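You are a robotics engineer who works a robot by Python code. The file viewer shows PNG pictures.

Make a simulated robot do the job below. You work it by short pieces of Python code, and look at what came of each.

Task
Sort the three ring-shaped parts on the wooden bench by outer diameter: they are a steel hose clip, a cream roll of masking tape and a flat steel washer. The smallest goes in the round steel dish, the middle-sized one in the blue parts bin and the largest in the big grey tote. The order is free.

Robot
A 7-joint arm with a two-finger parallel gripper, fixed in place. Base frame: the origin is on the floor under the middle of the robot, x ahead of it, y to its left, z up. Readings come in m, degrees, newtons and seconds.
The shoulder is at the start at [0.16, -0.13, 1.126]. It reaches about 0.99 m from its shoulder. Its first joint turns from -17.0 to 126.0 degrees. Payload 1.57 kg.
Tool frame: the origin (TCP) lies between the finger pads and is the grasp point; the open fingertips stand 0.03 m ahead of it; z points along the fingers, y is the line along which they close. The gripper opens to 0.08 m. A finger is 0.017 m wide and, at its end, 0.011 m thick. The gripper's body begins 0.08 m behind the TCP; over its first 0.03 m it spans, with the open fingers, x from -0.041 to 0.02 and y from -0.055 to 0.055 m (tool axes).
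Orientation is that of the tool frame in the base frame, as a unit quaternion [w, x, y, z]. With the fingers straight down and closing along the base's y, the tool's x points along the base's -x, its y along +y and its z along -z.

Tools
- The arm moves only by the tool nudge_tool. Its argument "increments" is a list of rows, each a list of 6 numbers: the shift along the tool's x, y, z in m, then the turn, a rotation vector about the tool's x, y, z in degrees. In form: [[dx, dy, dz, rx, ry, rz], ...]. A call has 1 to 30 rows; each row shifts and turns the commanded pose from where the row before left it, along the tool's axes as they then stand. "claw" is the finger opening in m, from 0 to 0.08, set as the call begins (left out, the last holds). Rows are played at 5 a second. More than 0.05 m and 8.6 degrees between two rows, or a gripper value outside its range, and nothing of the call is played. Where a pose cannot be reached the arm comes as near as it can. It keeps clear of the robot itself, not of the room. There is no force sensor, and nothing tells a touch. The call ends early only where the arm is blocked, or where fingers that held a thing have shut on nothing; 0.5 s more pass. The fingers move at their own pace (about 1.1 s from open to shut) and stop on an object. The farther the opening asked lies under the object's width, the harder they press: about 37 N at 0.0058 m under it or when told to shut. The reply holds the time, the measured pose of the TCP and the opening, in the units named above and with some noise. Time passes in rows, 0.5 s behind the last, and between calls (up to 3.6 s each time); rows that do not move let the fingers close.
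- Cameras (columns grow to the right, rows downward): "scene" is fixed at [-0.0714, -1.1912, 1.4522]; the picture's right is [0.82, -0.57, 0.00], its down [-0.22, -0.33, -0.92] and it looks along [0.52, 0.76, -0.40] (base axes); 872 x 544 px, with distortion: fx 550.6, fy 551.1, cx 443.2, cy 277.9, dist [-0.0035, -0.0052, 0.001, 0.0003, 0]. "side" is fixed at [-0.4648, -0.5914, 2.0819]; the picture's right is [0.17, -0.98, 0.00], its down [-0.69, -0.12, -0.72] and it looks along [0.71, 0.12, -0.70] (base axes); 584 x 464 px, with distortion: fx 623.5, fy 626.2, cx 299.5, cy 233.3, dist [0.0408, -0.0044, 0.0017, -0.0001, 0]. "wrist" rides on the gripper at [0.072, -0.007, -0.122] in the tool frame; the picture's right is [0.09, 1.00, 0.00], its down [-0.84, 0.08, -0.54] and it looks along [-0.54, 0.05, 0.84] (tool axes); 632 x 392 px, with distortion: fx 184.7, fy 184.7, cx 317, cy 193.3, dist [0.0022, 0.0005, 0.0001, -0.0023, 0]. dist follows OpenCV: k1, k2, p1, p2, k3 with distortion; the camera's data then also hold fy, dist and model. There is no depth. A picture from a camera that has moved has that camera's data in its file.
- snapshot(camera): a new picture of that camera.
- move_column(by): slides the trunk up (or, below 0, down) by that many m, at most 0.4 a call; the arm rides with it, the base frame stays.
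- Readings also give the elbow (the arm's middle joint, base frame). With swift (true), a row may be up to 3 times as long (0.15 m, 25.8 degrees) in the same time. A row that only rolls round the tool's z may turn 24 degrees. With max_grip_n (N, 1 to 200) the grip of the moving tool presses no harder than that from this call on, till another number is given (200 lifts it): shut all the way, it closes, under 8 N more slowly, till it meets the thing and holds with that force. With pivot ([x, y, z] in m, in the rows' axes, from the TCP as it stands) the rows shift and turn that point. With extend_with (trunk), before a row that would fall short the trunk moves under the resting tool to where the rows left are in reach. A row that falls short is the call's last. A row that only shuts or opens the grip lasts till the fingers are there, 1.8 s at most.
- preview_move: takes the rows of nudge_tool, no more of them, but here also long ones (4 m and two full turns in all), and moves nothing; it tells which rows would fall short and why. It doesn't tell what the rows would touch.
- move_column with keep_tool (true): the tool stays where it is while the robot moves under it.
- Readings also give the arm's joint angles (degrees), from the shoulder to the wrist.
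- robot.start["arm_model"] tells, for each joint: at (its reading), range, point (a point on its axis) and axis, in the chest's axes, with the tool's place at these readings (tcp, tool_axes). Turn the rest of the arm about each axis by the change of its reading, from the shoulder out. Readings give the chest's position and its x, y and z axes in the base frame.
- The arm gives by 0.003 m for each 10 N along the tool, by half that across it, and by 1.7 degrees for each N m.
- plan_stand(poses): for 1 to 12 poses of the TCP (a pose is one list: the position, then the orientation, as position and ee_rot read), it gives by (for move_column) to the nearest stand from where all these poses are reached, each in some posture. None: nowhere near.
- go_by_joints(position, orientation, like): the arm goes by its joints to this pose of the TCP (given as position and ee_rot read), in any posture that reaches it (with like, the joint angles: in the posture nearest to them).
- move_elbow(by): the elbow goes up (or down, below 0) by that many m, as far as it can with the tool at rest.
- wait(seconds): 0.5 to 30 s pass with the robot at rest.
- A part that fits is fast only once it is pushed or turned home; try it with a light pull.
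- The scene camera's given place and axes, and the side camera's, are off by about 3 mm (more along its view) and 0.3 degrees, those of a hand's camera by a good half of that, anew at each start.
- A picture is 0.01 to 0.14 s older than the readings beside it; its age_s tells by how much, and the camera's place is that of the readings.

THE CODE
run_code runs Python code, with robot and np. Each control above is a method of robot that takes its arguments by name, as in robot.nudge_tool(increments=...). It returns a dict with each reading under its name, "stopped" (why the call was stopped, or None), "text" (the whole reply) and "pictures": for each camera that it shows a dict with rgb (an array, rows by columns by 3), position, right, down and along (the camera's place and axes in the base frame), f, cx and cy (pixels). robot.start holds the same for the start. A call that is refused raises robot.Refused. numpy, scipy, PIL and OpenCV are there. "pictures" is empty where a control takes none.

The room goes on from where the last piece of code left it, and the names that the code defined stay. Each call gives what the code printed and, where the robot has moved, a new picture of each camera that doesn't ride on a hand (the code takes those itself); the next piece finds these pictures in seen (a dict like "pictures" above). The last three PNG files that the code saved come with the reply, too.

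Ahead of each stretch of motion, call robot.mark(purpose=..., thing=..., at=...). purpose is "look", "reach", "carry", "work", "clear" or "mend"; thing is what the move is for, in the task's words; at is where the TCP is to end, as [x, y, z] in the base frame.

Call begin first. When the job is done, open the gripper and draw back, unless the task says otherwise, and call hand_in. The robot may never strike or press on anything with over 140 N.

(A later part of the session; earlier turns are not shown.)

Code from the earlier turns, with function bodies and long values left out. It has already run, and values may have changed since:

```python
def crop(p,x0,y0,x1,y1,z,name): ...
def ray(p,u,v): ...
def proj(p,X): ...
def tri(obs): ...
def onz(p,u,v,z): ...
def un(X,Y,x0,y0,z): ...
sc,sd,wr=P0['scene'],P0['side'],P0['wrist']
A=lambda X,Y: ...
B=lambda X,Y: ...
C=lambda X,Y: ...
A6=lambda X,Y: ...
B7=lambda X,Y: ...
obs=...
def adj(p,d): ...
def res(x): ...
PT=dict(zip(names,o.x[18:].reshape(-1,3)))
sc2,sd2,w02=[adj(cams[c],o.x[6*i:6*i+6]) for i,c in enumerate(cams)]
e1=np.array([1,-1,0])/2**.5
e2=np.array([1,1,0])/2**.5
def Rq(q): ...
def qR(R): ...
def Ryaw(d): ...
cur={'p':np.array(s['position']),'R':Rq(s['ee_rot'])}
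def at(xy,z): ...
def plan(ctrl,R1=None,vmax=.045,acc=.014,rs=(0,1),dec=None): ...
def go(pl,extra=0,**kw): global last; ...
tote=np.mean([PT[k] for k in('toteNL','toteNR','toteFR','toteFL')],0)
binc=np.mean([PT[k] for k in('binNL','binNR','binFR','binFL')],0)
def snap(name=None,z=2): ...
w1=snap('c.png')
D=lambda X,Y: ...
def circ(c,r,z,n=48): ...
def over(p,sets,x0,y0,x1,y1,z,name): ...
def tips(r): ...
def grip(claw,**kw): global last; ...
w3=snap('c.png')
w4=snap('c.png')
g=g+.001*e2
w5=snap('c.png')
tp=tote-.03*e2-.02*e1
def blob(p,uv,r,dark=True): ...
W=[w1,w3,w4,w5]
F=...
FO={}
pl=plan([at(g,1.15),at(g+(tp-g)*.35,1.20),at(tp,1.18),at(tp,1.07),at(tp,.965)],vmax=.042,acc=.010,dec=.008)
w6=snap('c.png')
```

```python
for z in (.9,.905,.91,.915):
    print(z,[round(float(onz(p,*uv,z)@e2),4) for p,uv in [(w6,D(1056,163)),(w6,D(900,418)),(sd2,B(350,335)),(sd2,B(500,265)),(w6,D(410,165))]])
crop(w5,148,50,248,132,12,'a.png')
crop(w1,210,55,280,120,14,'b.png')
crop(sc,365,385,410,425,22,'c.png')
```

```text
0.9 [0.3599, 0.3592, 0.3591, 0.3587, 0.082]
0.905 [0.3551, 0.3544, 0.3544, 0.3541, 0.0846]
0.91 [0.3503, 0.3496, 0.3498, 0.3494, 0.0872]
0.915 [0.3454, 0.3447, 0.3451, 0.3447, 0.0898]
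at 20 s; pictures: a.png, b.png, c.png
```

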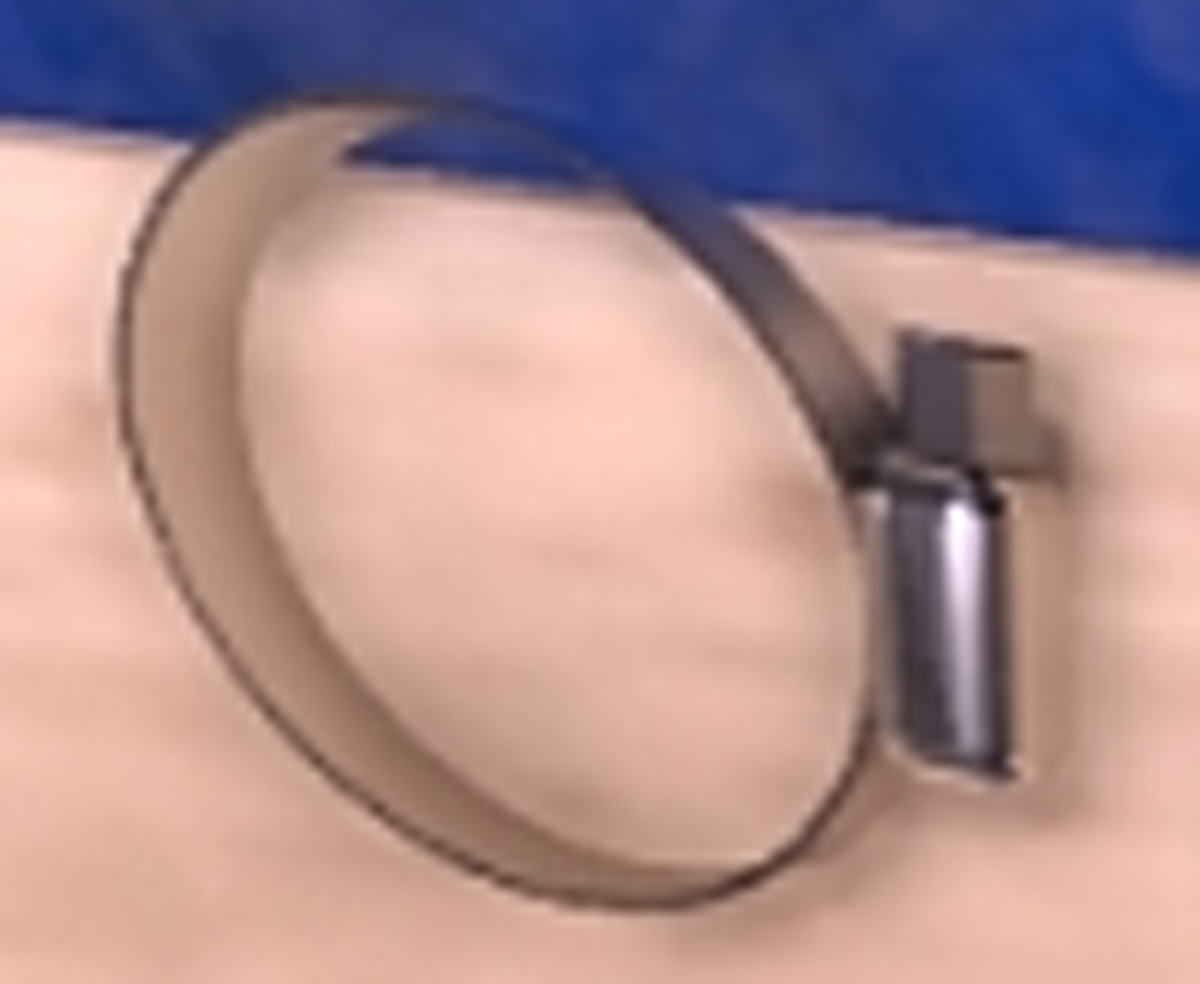

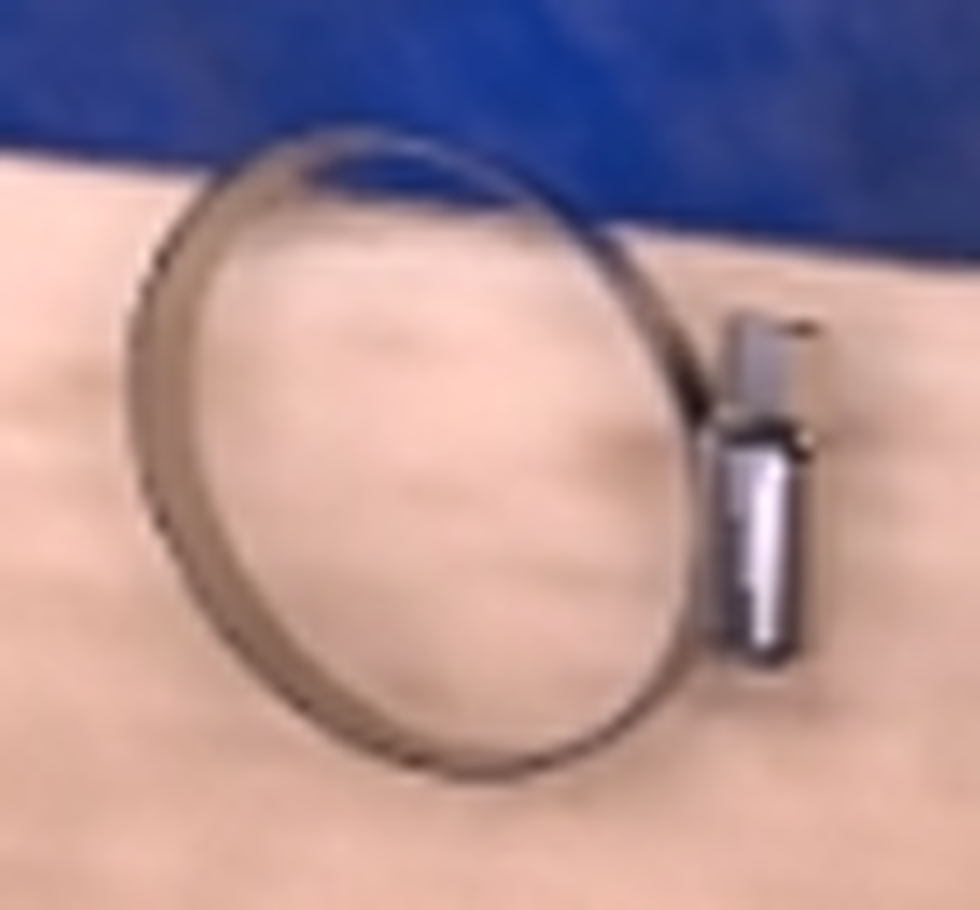

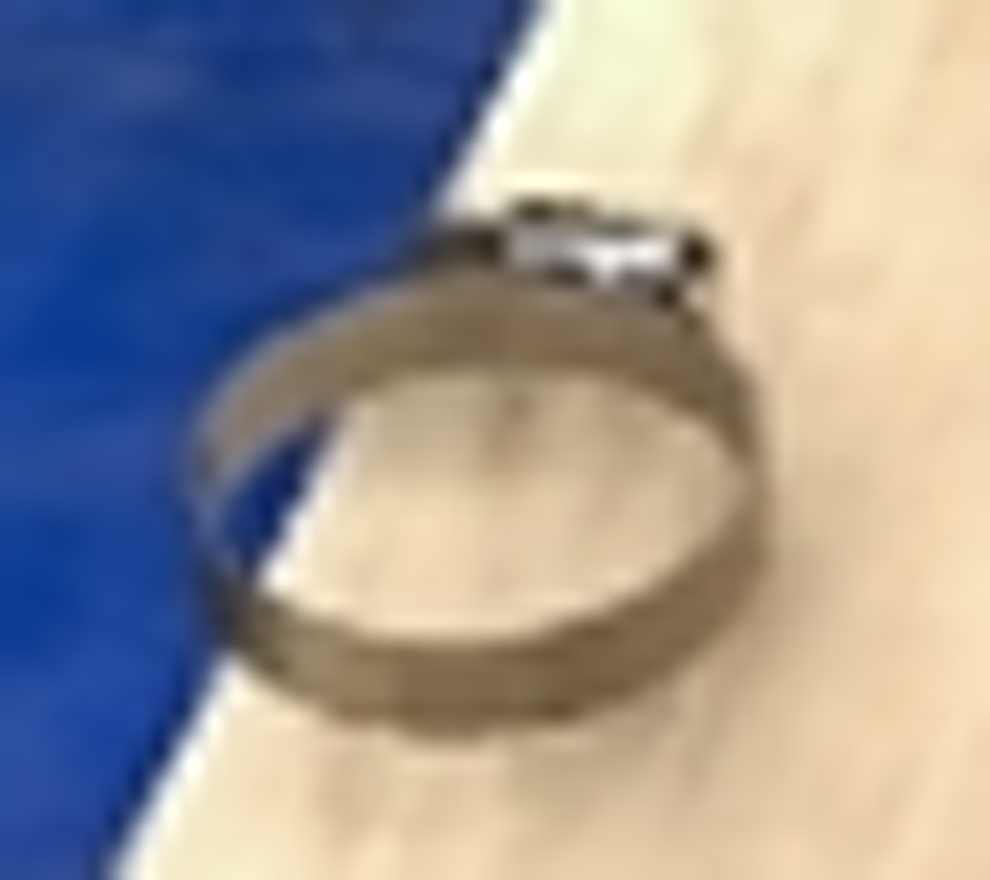

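```python
robot.mark(purpose='carry',thing='roll of masking tape',at=[float(tp[0]),float(tp[1]),.9375])
go(plan([at(tp,.9375)],acc=.008,dec=.004))
w7=snap('c.png')
E=lambda X,Y:un(X,Y,148,50,12)
top=[(122,340),(160,205),(300,100),(560,160),(700,272),(800,415),(868,650),(800,845),(640,905),(440,860),(260,700),(150,510)]
bot=[(240,360),(275,540),(380,720),(520,830),(690,868),(280,200),(790,272),(870,385)]
def fitc(P):
    M=np.c_[2*P[:,:2],np.ones(len(P))];x=np.linalg.lstsq(M,(P[:,:2]**2).sum(1),rcond=None)[0];return x[:2].round(4),round(float(np.sqrt(x[2]+x[0]**2+x[1]**2)),4)
for z in(.909,.911,.913):print('top',z,fitc(np.array([onz(w5,*E(*p),z) for p in top])))
for z in(.901,.903):print('bot',z,fitc(np.array([onz(w5,*E(*p),z) for p in bot])))
print('housing',[onz(w5,*E(*p),.909).round(4) for p in[(960,340),(950,760),(1060,620)]])
```

```text
t: 21.6
position: [0.65, -0.3889, 0.9388]
ee_rot: [0.0, 0.383, 0.924, -0.001]
finger_gap: 0.0178
joint angles: [19.9, 40.7, -11.2, 98.7, 10.9, 41.7, 8.5]
elbow: [0.4329, -0.2367, 1.4035]
joints allow a turn about the tool's z of: [200.0, -240.0]
trunk travel left (down, up): [-0.701, 0.089]
chest position: [0.1608, -0.0005, 1.1254]
chest axes: [[1.0, 0.0, -0.0006], [0.0, 1.0, 0.0001], [0.0006, -0.0001, 1.0]]
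stopped None err [-0.001   0.0006  0.0013] [-0.11  0.04 -0.03]
top 0.909 (array([ 0.2602, -0.5351]), 0.0206)
top 0.911 (array([ 0.2609, -0.534 ]), 0.0203)
top 0.913 (array([ 0.2615, -0.533 ]), 0.02)
bot 0.901 (array([ 0.2609, -0.5344]), 0.0205)
bot 0.903 (array([ 0.2615, -0.5334]), 0.0203)
housing [array([ 0.2712, -0.5062,  0.909 ]), array([ 0.284 , -0.5252,  0.909 ]), array([ 0.2835, -0.5136,  0.909 ])]
at 22 s; pictures: scene, side, c.png
```

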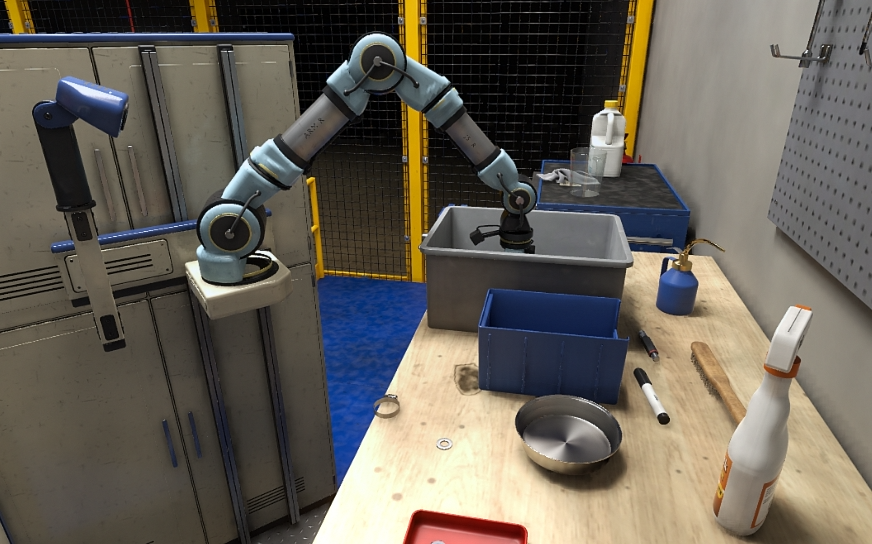

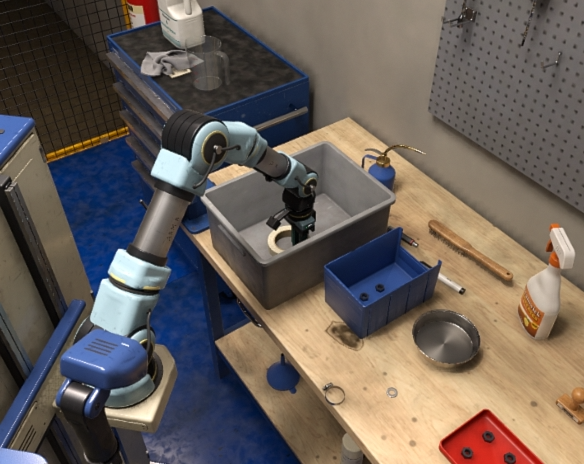

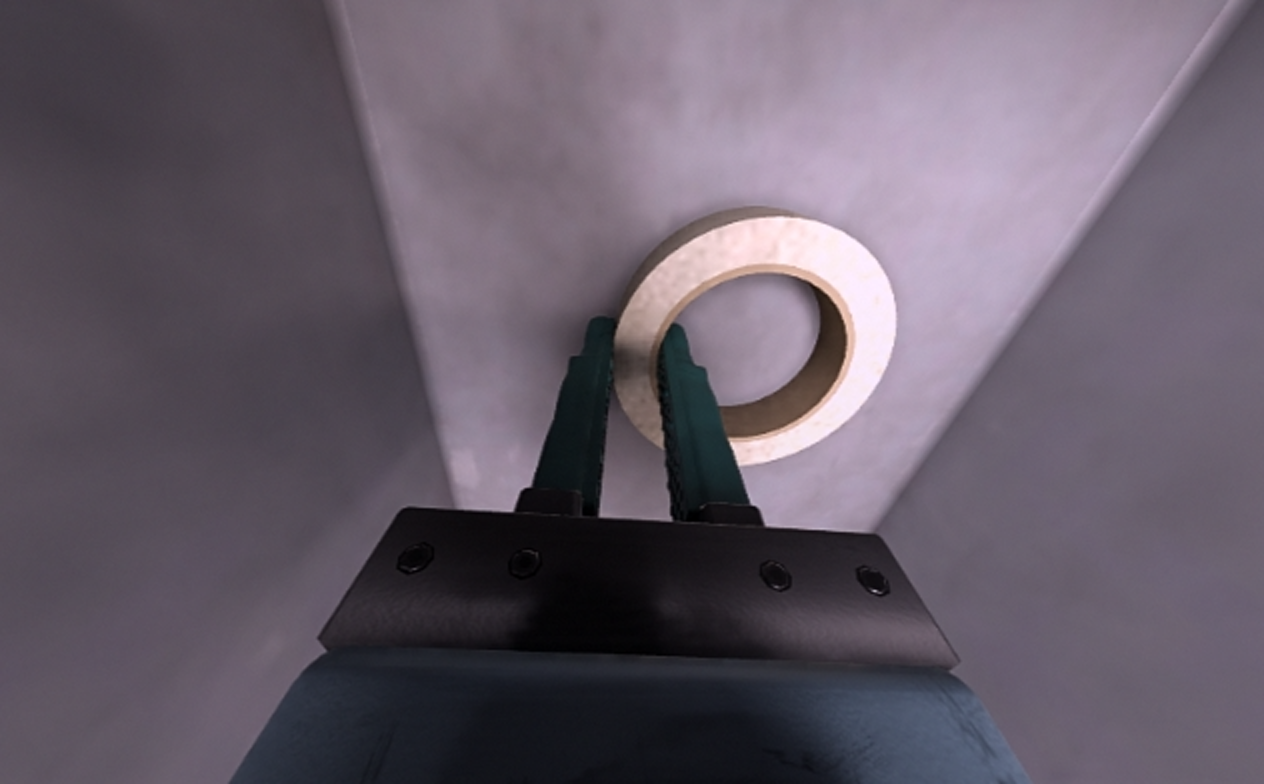

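```python
cc=np.array([.2608,-.5344,.9]);hd=np.array([np.cos(np.radians(34)),np.sin(np.radians(34)),0])
gc=cc+.005*hd+.001*e1
pl=plan([at(tp,1.08),at(tp,1.19),at(tp+(gc-tp)*.5,1.18),at(gc,1.12),at(gc,.975)],Ryaw(-56),vmax=.044,acc=.011,dec=.008,rs=(.3,.85))
print(len(pl['rows']),np.c_[pl['P'],pl['P']@e1,pl['P']@e2].round(3))
t=robot.preview_move(increments=pl['rows'])['text'];print(t)
if t.startswith('every'):
    robot.mark(purpose='clear',thing='roll of masking tape',at=[float(x) for x in cur['p']])
    grip(.074)
    robot.mark(purpose='reach',thing='steel hose clip',at=[float(gc[0]),float(gc[1]),.9325])
    go(pl)
    w8=snap('c.png');r8=last
    over(w8,[circ(cc,.0205,.9105),circ(cc,.0205,.901),tips(last),tips(last)-[0,0,.0425]],250,110,390,200,8,'a.png')
```

```text
22 [[ 0.651 -0.389  0.938  0.736  0.185]
 [ 0.651 -0.389  0.944  0.736  0.185]
 [ 0.651 -0.389  0.961  0.736  0.185]
 [ 0.651 -0.389  0.989  0.736  0.185]
 [ 0.651 -0.389  1.027  0.736  0.185]
 [ 0.651 -0.389  1.071  0.736  0.185]
 [ 0.651 -0.389  1.114  0.736  0.185]
 [ 0.646 -0.391  1.157  0.734  0.18 ]
 [ 0.613 -0.403  1.18   0.719  0.148]
 [ 0.573 -0.418  1.185  0.701  0.109]
 [ 0.532 -0.433  1.184  0.683  0.07 ]
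 [ 0.492 -0.448  1.179  0.665  0.031]
 [ 0.452 -0.463  1.173  0.647 -0.008]
 [ 0.412 -0.478  1.164  0.629 -0.047]
 [ 0.372 -0.493  1.153  0.612 -0.085]
 [ 0.334 -0.507  1.138  0.595 -0.122]
 [ 0.303 -0.519  1.111  0.581 -0.153]
 [ 0.282 -0.526  1.075  0.571 -0.173]
 [ 0.272 -0.53   1.041  0.567 -0.183]
 [ 0.267 -0.532  1.013  0.565 -0.187]
 [ 0.266 -0.532  0.992  0.564 -0.188]
 [ 0.266 -0.532  0.98   0.564 -0.189]
 [ 0.266 -0.532  0.975  0.564 -0.189]]
every row is in reach
22.7 [0.6496, -0.3892, 0.9383] gap 0.0737 None
t: 27.6
position: [0.264, -0.5322, 0.9763]
ee_rot: [0.0, 0.467, 0.884, -0.002]
finger_gap: 0.0737
joint angles: [53.7, 24.6, -25.8, 125.1, 18.9, 33.7, -37.5]
elbow: [0.2632, -0.3005, 1.4786]
joints allow a turn about the tool's z of: [250.0, -190.0]
trunk travel left (down, up): [-0.701, 0.089]
chest position: [0.1605, -0.0007, 1.1267]
chest axes: [[1.0, 0.0, -0.0003], [0.0, 1.0, 0.0003], [0.0003, -0.0003, 1.0]]
stopped None err [-0.0017  0.0001  0.0013] [-0.2   0.11  0.31]
at 28 s; pictures: scene, side, c.png, a.png
```

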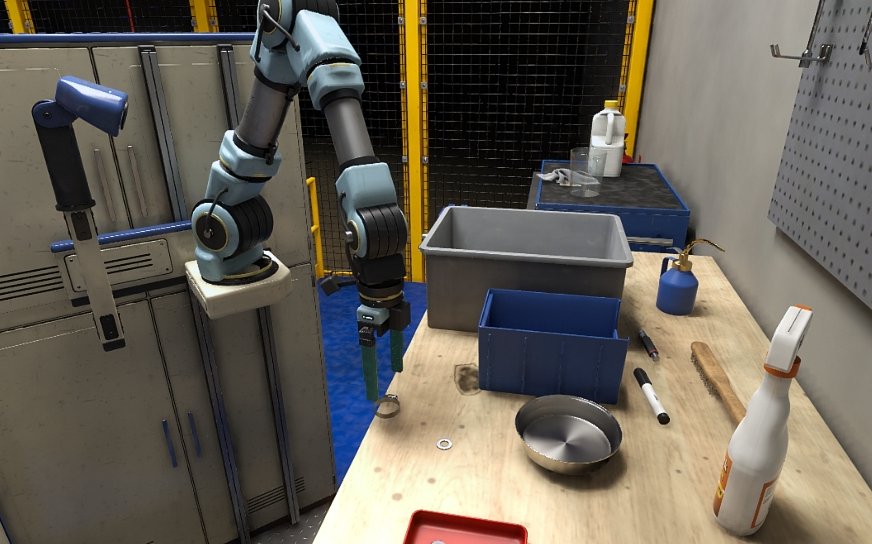

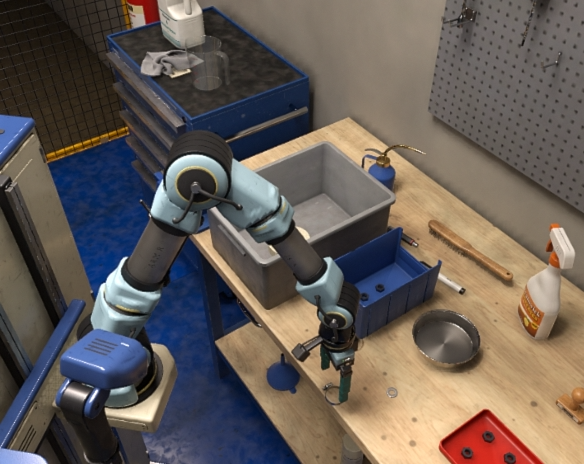

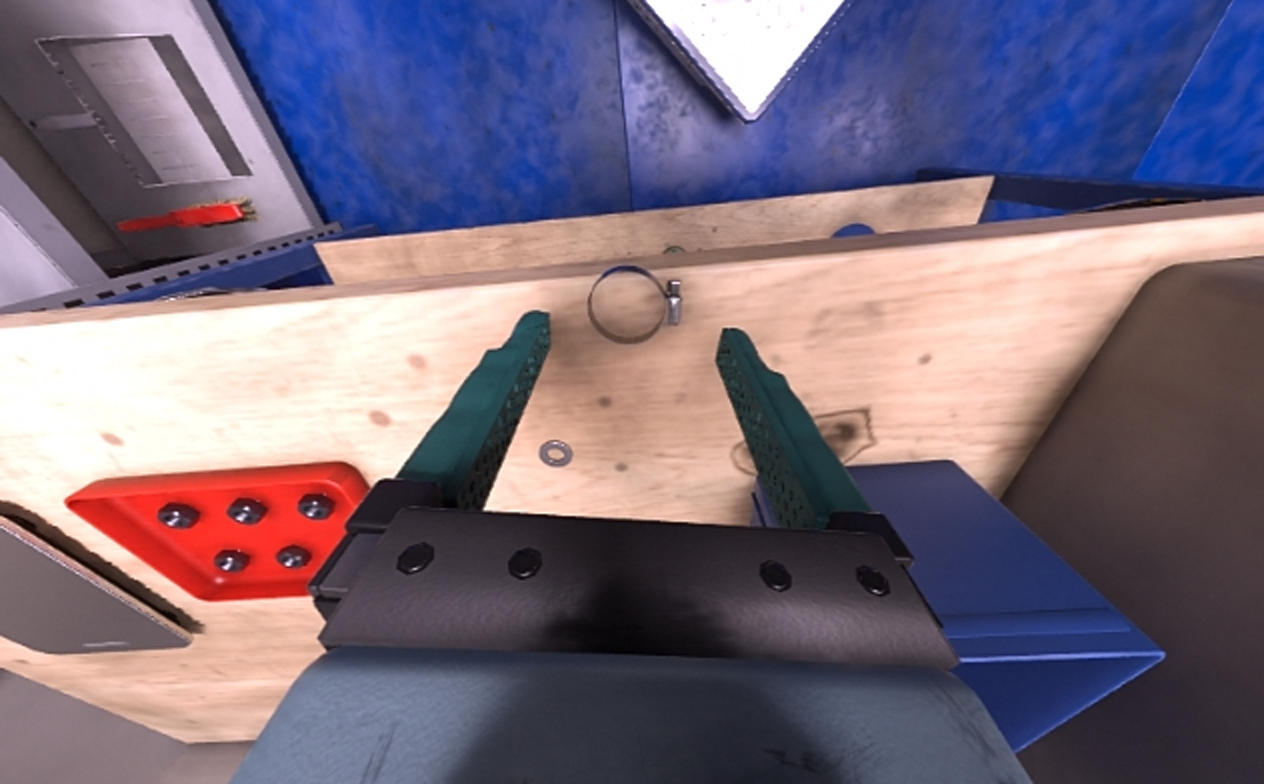

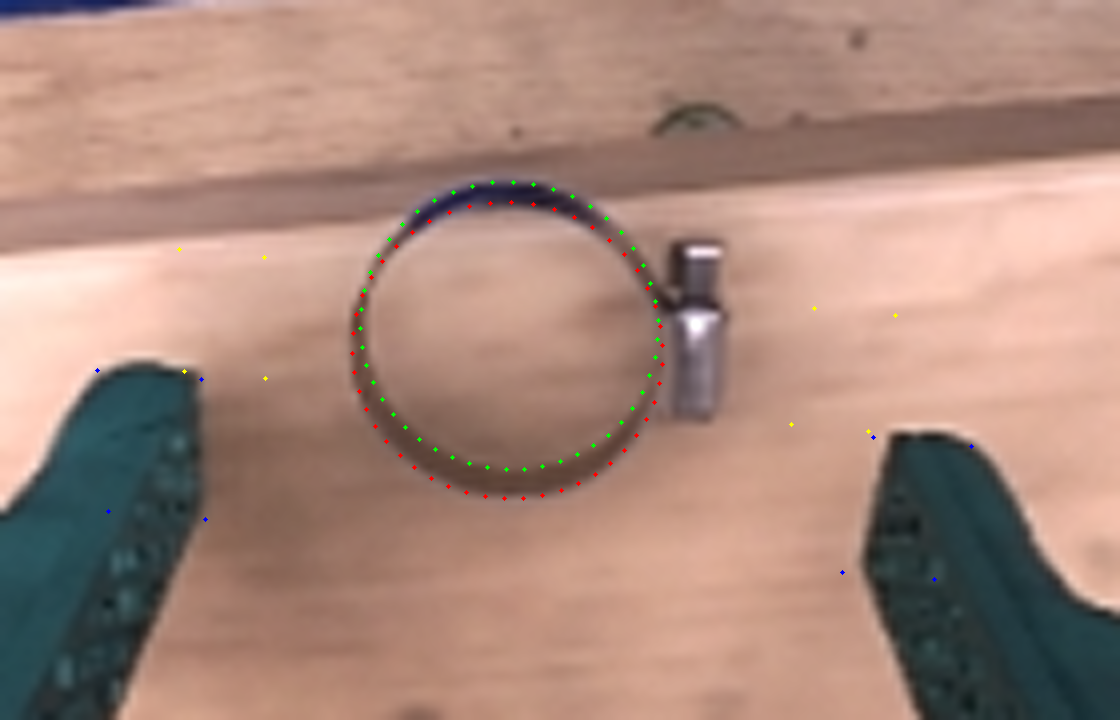

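```python
robot.mark(purpose='reach',thing='steel hose clip',at=[float(gc[0]),float(gc[1]),.932])
go(plan([at(gc,.9312)],vmax=.015,acc=.007,dec=.004))
w9=snap('c.png');r9=last
over(w9,[circ(cc,.0205,.9105),circ(cc,.0205,.901),tips(last)],250,120,390,210,8,'a.png')
```

```text
t: 29.2
position: [0.2663, -0.5327, 0.9311]
ee_rot: [-0.001, 0.467, 0.884, -0.001]
finger_gap: 0.0737
joint angles: [57.4, 30.1, -21.4, 125.9, 23.1, 27.5, -41.2]
elbow: [0.2792, -0.3337, 1.457]
joints allow a turn about the tool's z of: [250.0, -200.0]
trunk travel left (down, up): [-0.701, 0.089]
chest position: [0.1606, -0.0008, 1.1267]
chest axes: [[1.0, 0.0, -0.0003], [0.0, 1.0, 0.0004], [0.0003, -0.0004, 1.0]]
stopped None err [ 0.0006 -0.0004 -0.0001] [-0.05  0.16  0.31]
at 29 s; pictures: scene, side, c.png, a.png
```

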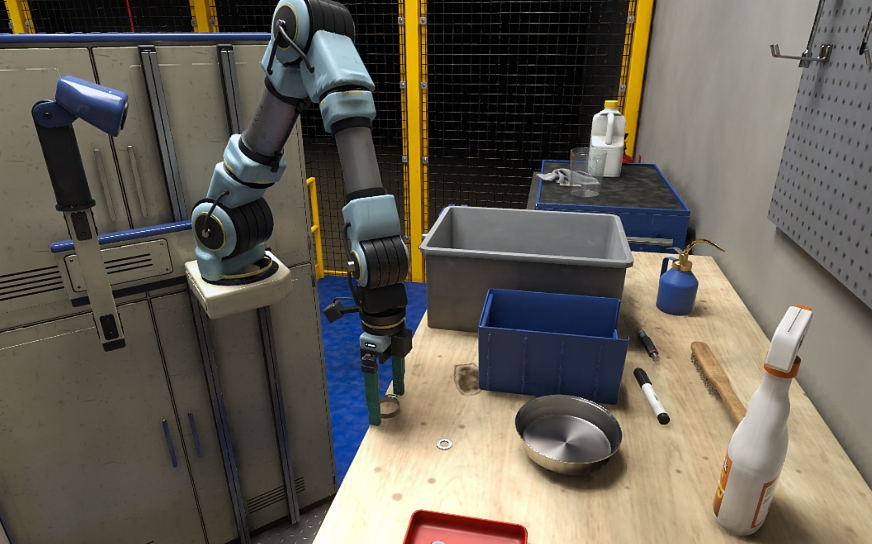

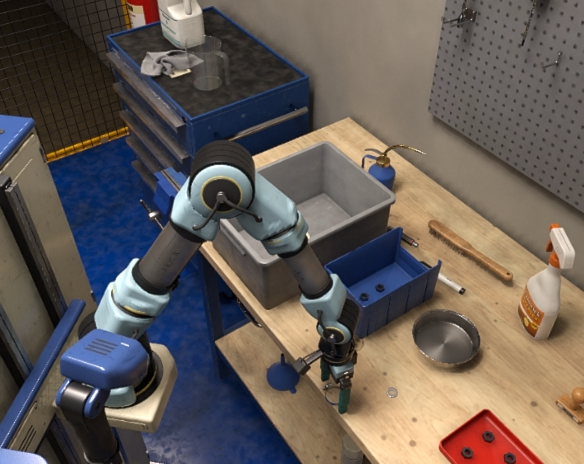

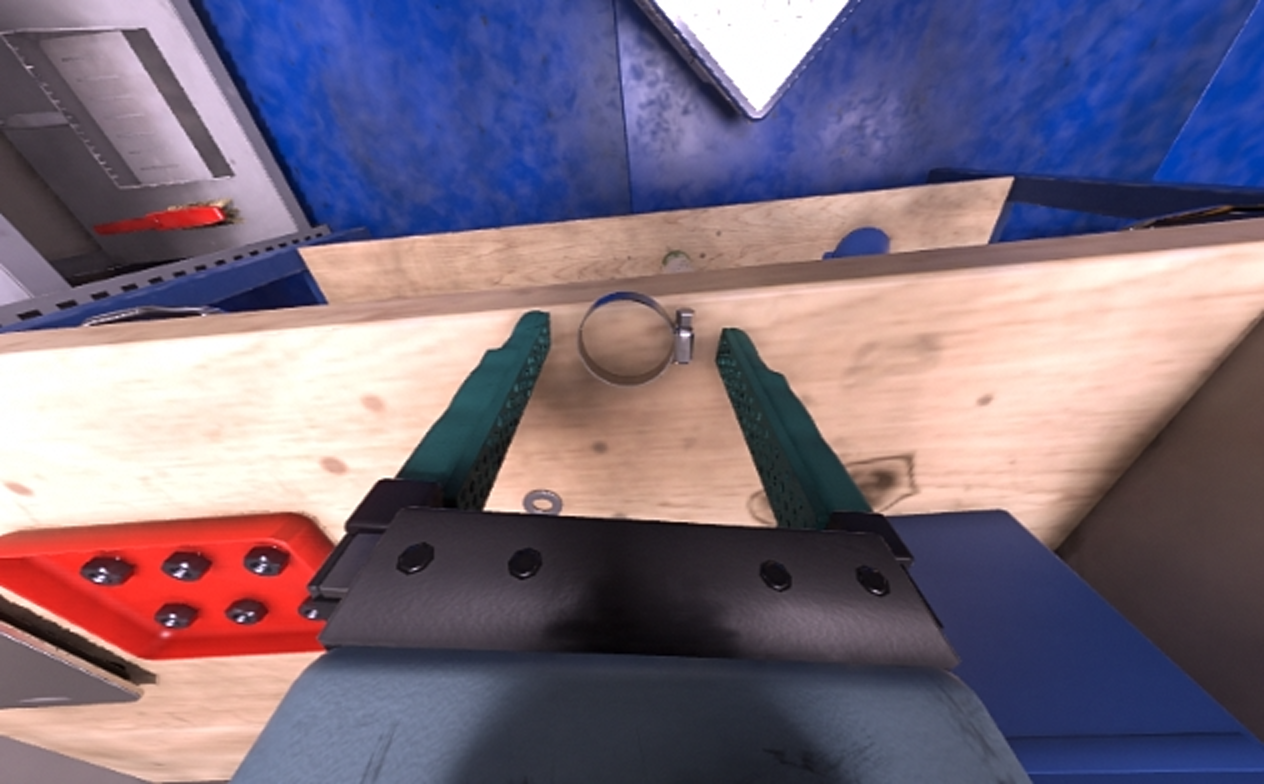

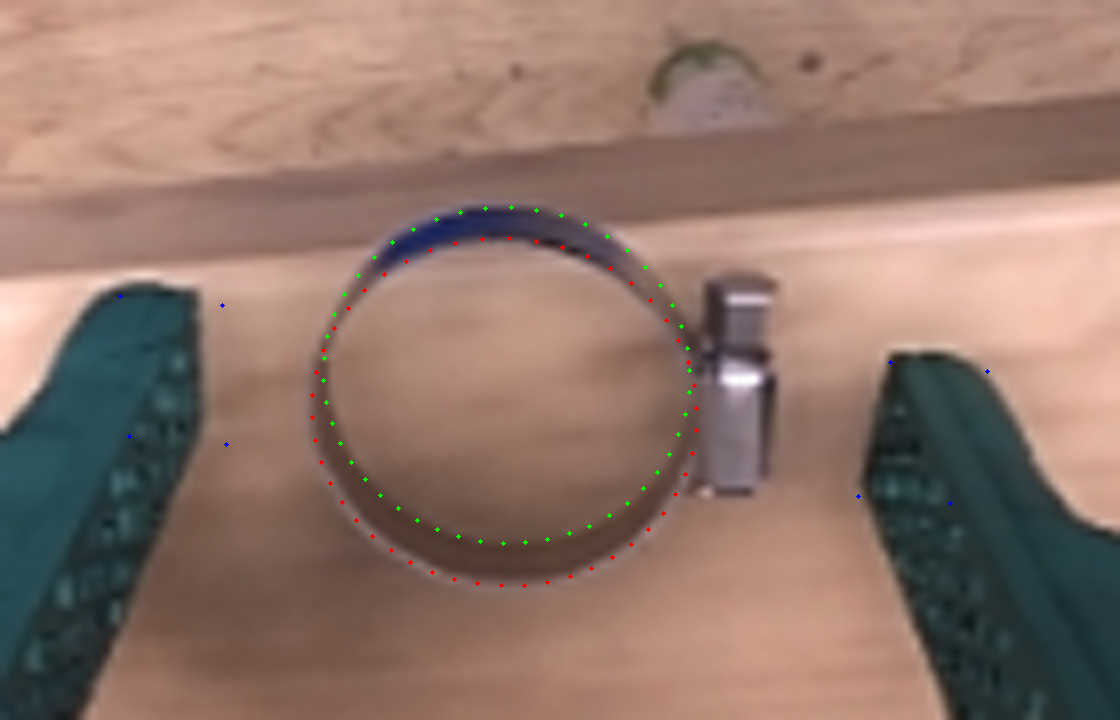

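```python
grip(0,max_grip_n=15)
w10=snap();r10=last;crop(w10,250,120,390,210,8,'a.png')
q=onz(w8,*D(1163,656),1.0255);print(q,PT['binFL'])
bp=binc+.066*e1+.002*e2
if .044<last['finger_gap']<.054:
    pl=plan([at(gc,1.08),at(gc+(bp-gc)*.5,1.135),at(bp,1.12),at(bp,1.04),at(bp,.98)],Ryaw(-45),vmax=.042,acc=.010,dec=.007,rs=(.15,.75))
    print(len(pl['rows']),np.c_[pl['P'],pl['P']@e1,pl['P']@e2].round(3))
    t=robot.preview_move(increments=pl['rows'])['text'];print(t)
    if t.startswith('every'):
        robot.mark(purpose='carry',thing='steel hose clip',at=[float(bp[0]),float(bp[1]),.935])
        go(pl);w11=snap('c.png');r11=last
```

```text
31.0 [0.2665, -0.5327, 0.9314] gap 0.0493 None
[ 0.51116772 -0.47223823  1.0255    ] [ 0.51412779 -0.47552702  1.02594552]
20 [[ 0.266 -0.532  0.931  0.564 -0.189]
 [ 0.266 -0.532  0.937  0.564 -0.189]
 [ 0.266 -0.532  0.951  0.565 -0.188]
 [ 0.268 -0.533  0.975  0.566 -0.188]
 [ 0.273 -0.535  1.008  0.571 -0.185]
 [ 0.284 -0.539  1.045  0.582 -0.18 ]
 [ 0.305 -0.547  1.079  0.602 -0.171]
 [ 0.335 -0.558  1.102  0.631 -0.158]
 [ 0.371 -0.571  1.115  0.666 -0.142]
 [ 0.407 -0.585  1.123  0.702 -0.126]
 [ 0.445 -0.599  1.128  0.738 -0.109]
 [ 0.482 -0.613  1.129  0.774 -0.092]
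 [ 0.52  -0.627  1.127  0.811 -0.076]
 [ 0.557 -0.641  1.119  0.846 -0.059]
 [ 0.587 -0.652  1.097  0.876 -0.046]
 [ 0.592 -0.654  1.063  0.881 -0.044]
 [ 0.592 -0.654  1.033  0.881 -0.044]
 [ 0.592 -0.654  1.01   0.881 -0.044]
 [ 0.592 -0.654  0.994  0.881 -0.044]
 [ 0.592 -0.654  0.984  0.881 -0.044]
 [ 0.592 -0.654  0.98   0.881 -0.044]]
every row is in reach
t: 35.4
position: [0.592, -0.6532, 0.9806]
ee_rot: [0.0, 0.383, 0.924, -0.001]
finger_gap: 0.0493
joint angles: [40.1, 54.1, -20.4, 65.3, 18.2, 63.5, -15.7]
elbow: [0.4163, -0.3631, 1.3327]
joints allow a turn about the tool's z of: [210.0, -190.0]
trunk travel left (down, up): [-0.701, 0.089]
chest position: [0.1606, -0.0011, 1.1252]
chest axes: [[1.0, 0.0, -0.0005], [0.0, 1.0, 0.0005], [0.0005, -0.0005, 1.0]]
stopped None err [-0.0001  0.0005  0.0006] [-0.11  0.04 -0.03]
at 35 s; pictures: scene, side, a.png, c.png
```

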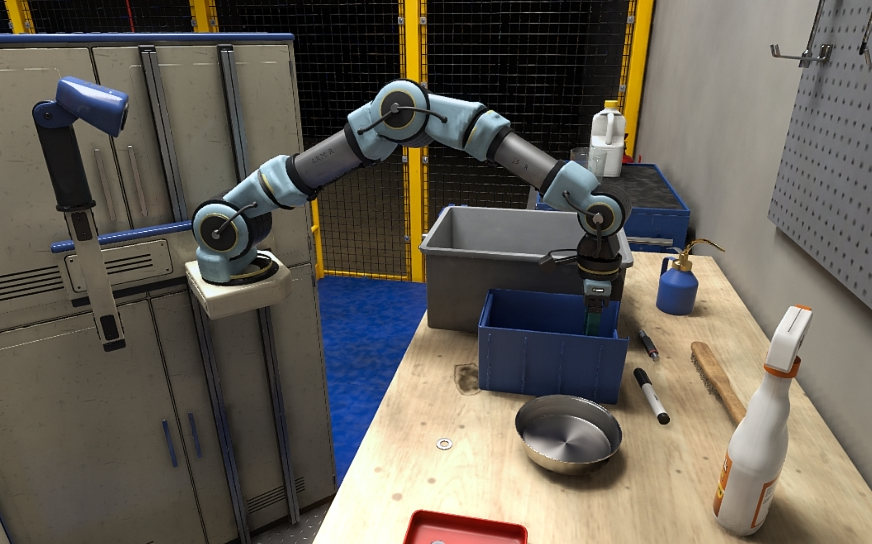

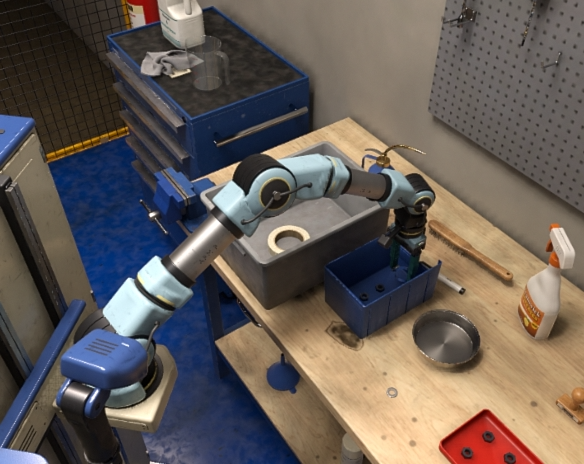

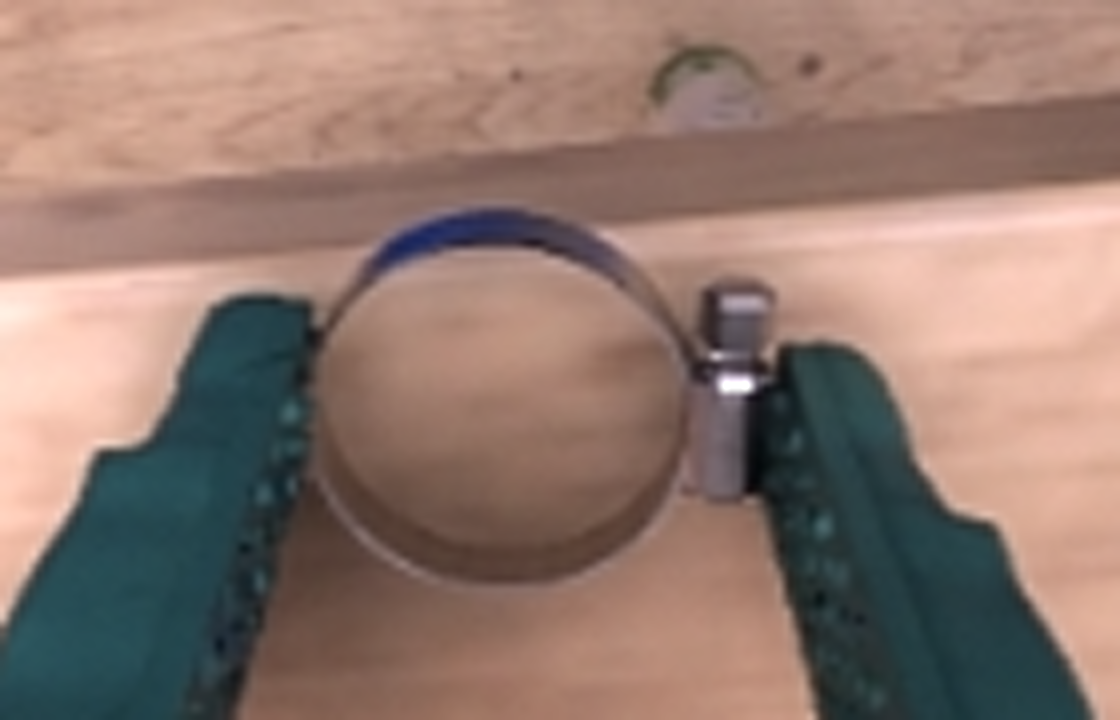

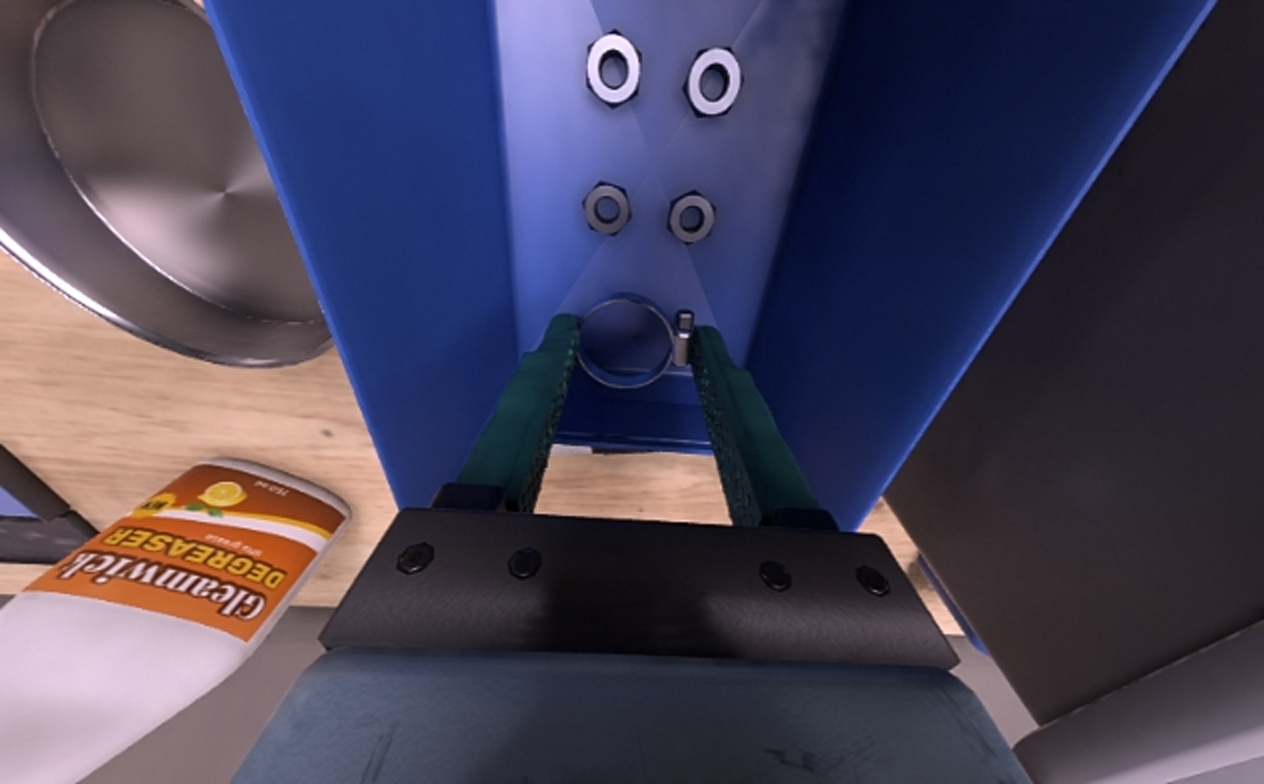

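```python
p=np.array(last['position'])
for n,uv,z in [('nut',(607,236),.913),('nut',(691,244),.913),('front',(640,370),.904),('rimL',(300,258),1.025),('rimR',(1030,272),1.025),('floorL',(510,200),.904),('floorR',(793,200),.904)]:
    q=onz(w11,*D(*uv),z)-p;print(n,round(q@e1,4),round(q@e2,4))
print('nut top',tri([(w11,*D(692,217)),(sd2,*B(760,626))]),tri([(w11,*D(714,82)),(sd2,*B(697,662))]))
print('dish centre',tri([(w11,*D(224,193)),(sc2,*obs['dish']['sc']),(sd2,*obs['dish']['sd'])]))
fl=[(33,60),(50,140),(110,232),(180,287),(250,317),(310,321)]
for z in(.903,.908,.913):
    print(z,fitc(np.array([onz(w11,*D(*u),z) for u in fl])),fitc(np.array([onz(sc2,*A(*u),z) for u in[(495,975),(540,920),(600,901),(690,905),(780,945),(840,1010)]])))
for z in(.935,.945,.955):
    print('rim',z,fitc(np.array([onz(sd2,*B(*u),z) for u in [(890,810),(930,738),(1010,718),(1110,755),(1160,845),(1120,912),(1040,934),(940,895)]])),fitc(np.array([onz(sc2,*A(*u),z) for u in[(462,930),(520,848),(650,819),(800,862),(888,980),(830,1068),(700,1092),(540,1045)]])))
```

```text
nut -0.0356 -0.0154
nut -0.0358 0.0255
front 0.0423 0.0085
rimL -0.0471 -0.0705
rimR -0.0584 0.0781
floorL -0.0457 -0.063
floorR -0.0586 0.0723
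nut top (array([ 0.5748, -0.6051,  0.9141]), [0.0025, 0.0025]) (array([ 0.5399, -0.57  ,  0.9142]), [0.0022, 0.0022])
dish centre (array([ 0.4313, -0.764 ,  0.9115]), [0.0022, 0.0009, 0.0028])
0.903 (array([ 0.4258, -0.7716]), 0.0648) (array([ 0.4413, -0.7544]), 0.0636)
0.908 (array([ 0.4286, -0.7674]), 0.0631) (array([ 0.4366, -0.7584]), 0.063)
0.913 (array([ 0.4314, -0.7633]), 0.0615) (array([ 0.4319, -0.7624]), 0.0624)
rim 0.935 (array([ 0.4361, -0.7653]), 0.0743) (array([ 0.4381, -0.7572]), 0.0757)
rim 0.945 (array([ 0.4283, -0.7638]), 0.0736) (array([ 0.4283, -0.7656]), 0.0743)
rim 0.955 (array([ 0.4204, -0.7623]), 0.073) (array([ 0.4184, -0.7739]), 0.0728)
at 35 s; pictures: none, as the robot has not moved
```

```python
bp=bp+.003*e2+.002*e1
robot.mark(purpose='carry',thing='steel hose clip',at=[float(bp[0]),float(bp[1]),.9345])
go(plan([at(bp,.965),at(bp,.9342)],vmax=.015,acc=.007,dec=.004))
w12=snap('c.png');r12=last
```

```text
t: 36.8
position: [0.5955, -0.6521, 0.9365]
ee_rot: [0.0, 0.383, 0.924, -0.002]
finger_gap: 0.0493
joint angles: [40.3, 57.5, -19.4, 66.0, 18.8, 59.3, -15.9]
elbow: [0.4255, -0.3727, 1.3094]
joints allow a turn about the tool's z of: [210.0, -190.0]
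trunk travel left (down, up): [-0.701, 0.089]
chest position: [0.1606, -0.0011, 1.1252]
chest axes: [[1.0, 0.0, -0.0005], [0.0, 1.0, 0.0005], [0.0005, -0.0005, 1.0]]
stopped None err [-0.0001  0.0009  0.0023] [-0.21  0.09 -0.03]
at 37 s; pictures: scene, side, c.png
```

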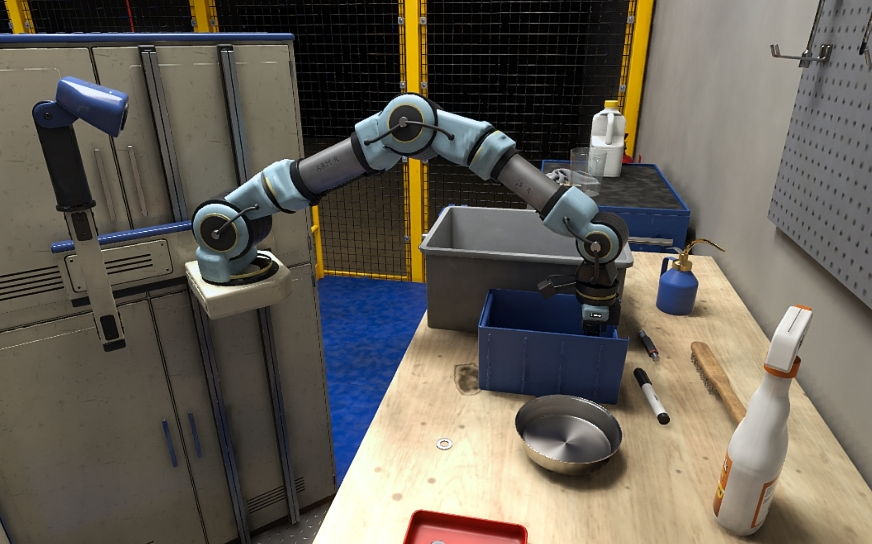

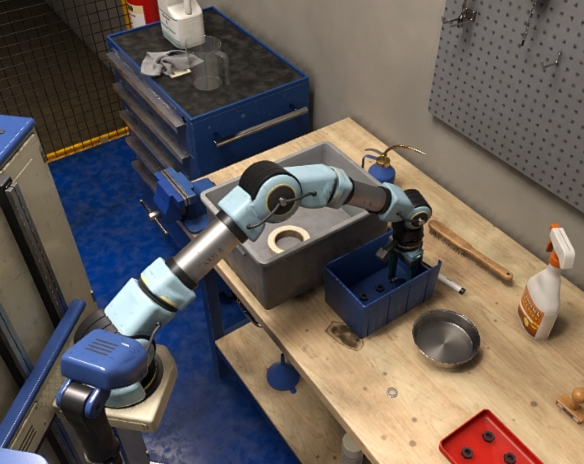

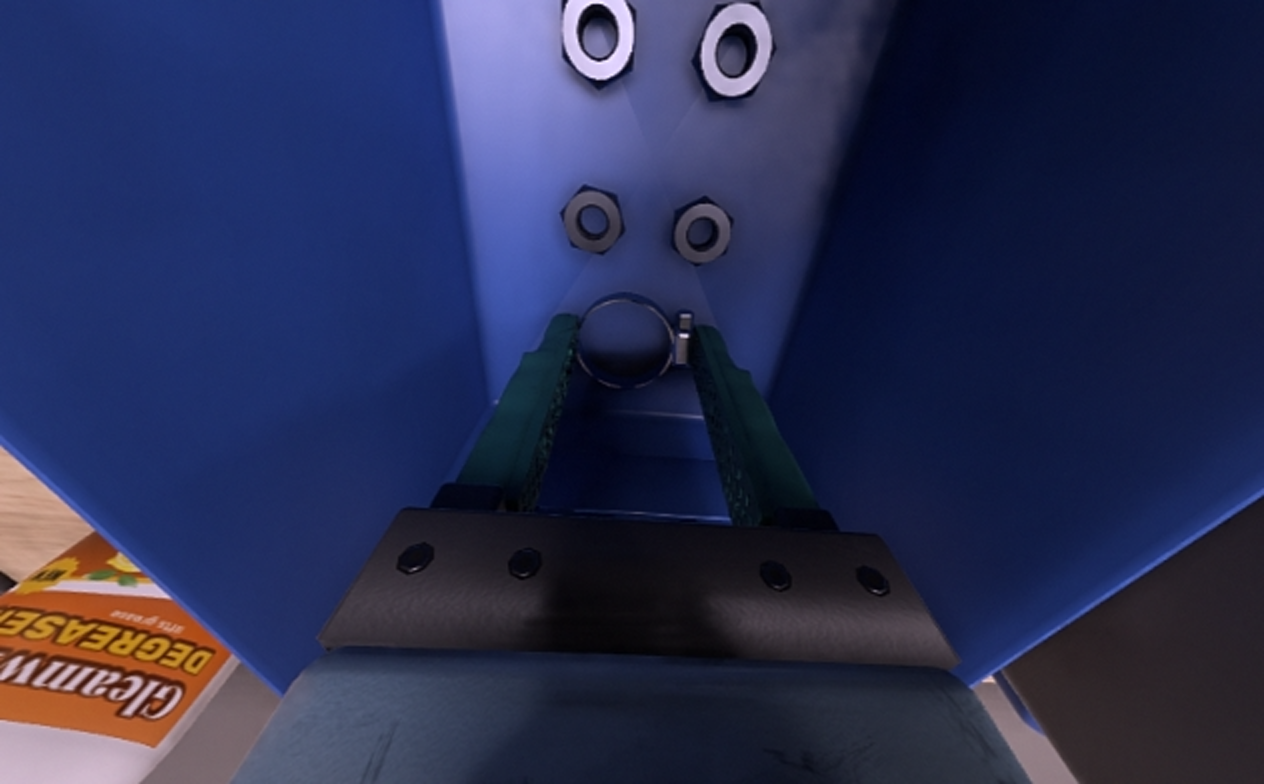

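```python
wc,_=tri(FO['washer']+[(w8,*blob(w8,D(556,453),11))]);print(wc,_)
pl=plan([at(bp,1.05),at(bp,1.135),at(bp+(wc-bp)*.6,1.13),at(wc,1.07),at(wc,.965)],Ryaw(-60),vmax=.042,acc=.009,dec=.007,rs=(.3,.85))
print(len(pl['rows']),np.c_[pl['P'],pl['P']@e1,pl['P']@e2].round(3))
t=robot.preview_move(increments=pl['rows'])['text'];print(t)
if t.startswith('every'):
    robot.mark(purpose='clear',thing='steel hose clip',at=[float(x) for x in cur['p']])
    grip(.062)
    snap('b.png')
    robot.mark(purpose='reach',thing='flat steel washer',at=[float(wc[0]),float(wc[1]),.930])
    go(pl)
    w13=snap('c.png');r13=last
    over(w13,[circ(wc,.012,.9025),tips(last),tips(last)-[0,0,.035]],250,110,390,200,8,'a.png')
```

```text
[ 0.2907 -0.6518  0.9036] [0.0005, 0.0005, 0.0004, 0.0003, 0.0003]
20 [[ 0.596 -0.653  0.934  0.883 -0.041]
 [ 0.596 -0.653  0.939  0.883 -0.041]
 [ 0.596 -0.653  0.952  0.883 -0.041]
 [ 0.596 -0.653  0.973  0.883 -0.041]
 [ 0.596 -0.653  1.003  0.883 -0.041]
 [ 0.596 -0.653  1.04   0.883 -0.041]
 [ 0.596 -0.653  1.08   0.883 -0.041]
 [ 0.585 -0.653  1.116  0.875 -0.048]
 [ 0.548 -0.653  1.13   0.849 -0.074]
 [ 0.508 -0.653  1.133  0.821 -0.102]
 [ 0.468 -0.653  1.13   0.792 -0.13 ]
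 [ 0.429 -0.652  1.125  0.764 -0.158]
 [ 0.39  -0.652  1.115  0.737 -0.185]
 [ 0.353 -0.652  1.101  0.711 -0.212]
 [ 0.322 -0.652  1.076  0.688 -0.234]
 [ 0.304 -0.652  1.046  0.676 -0.246]
 [ 0.296 -0.652  1.018  0.67  -0.252]
 [ 0.292 -0.652  0.996  0.667 -0.254]
 [ 0.291 -0.652  0.979  0.667 -0.255]
 [ 0.291 -0.652  0.969  0.666 -0.255]
 [ 0.291 -0.652  0.965  0.666 -0.255]]
every row is in reach
37.3 [0.5951, -0.6519, 0.9363] gap 0.0618 None
t: 41.6
position: [0.2898, -0.6519, 0.9665]
ee_rot: [0.001, 0.501, 0.865, -0.002]
finger_gap: 0.0618
joint angles: [57.8, 38.4, -24.9, 101.8, 21.7, 44.4, -33.5]
elbow: [0.2973, -0.3744, 1.421]
joints allow a turn about the tool's z of: [240.0, -200.0]
trunk travel left (down, up): [-0.701, 0.089]
chest position: [0.1604, -0.0012, 1.1257]
chest axes: [[1.0, 0.0, -0.0003], [0.0, 1.0, 0.0005], [0.0003, -0.0005, 1.0]]
stopped None err [-0.0009 -0.0001  0.0015] [-0.26  0.02 -0.16]
at 42 s; pictures: scene, side, b.png, c.png, a.png
```

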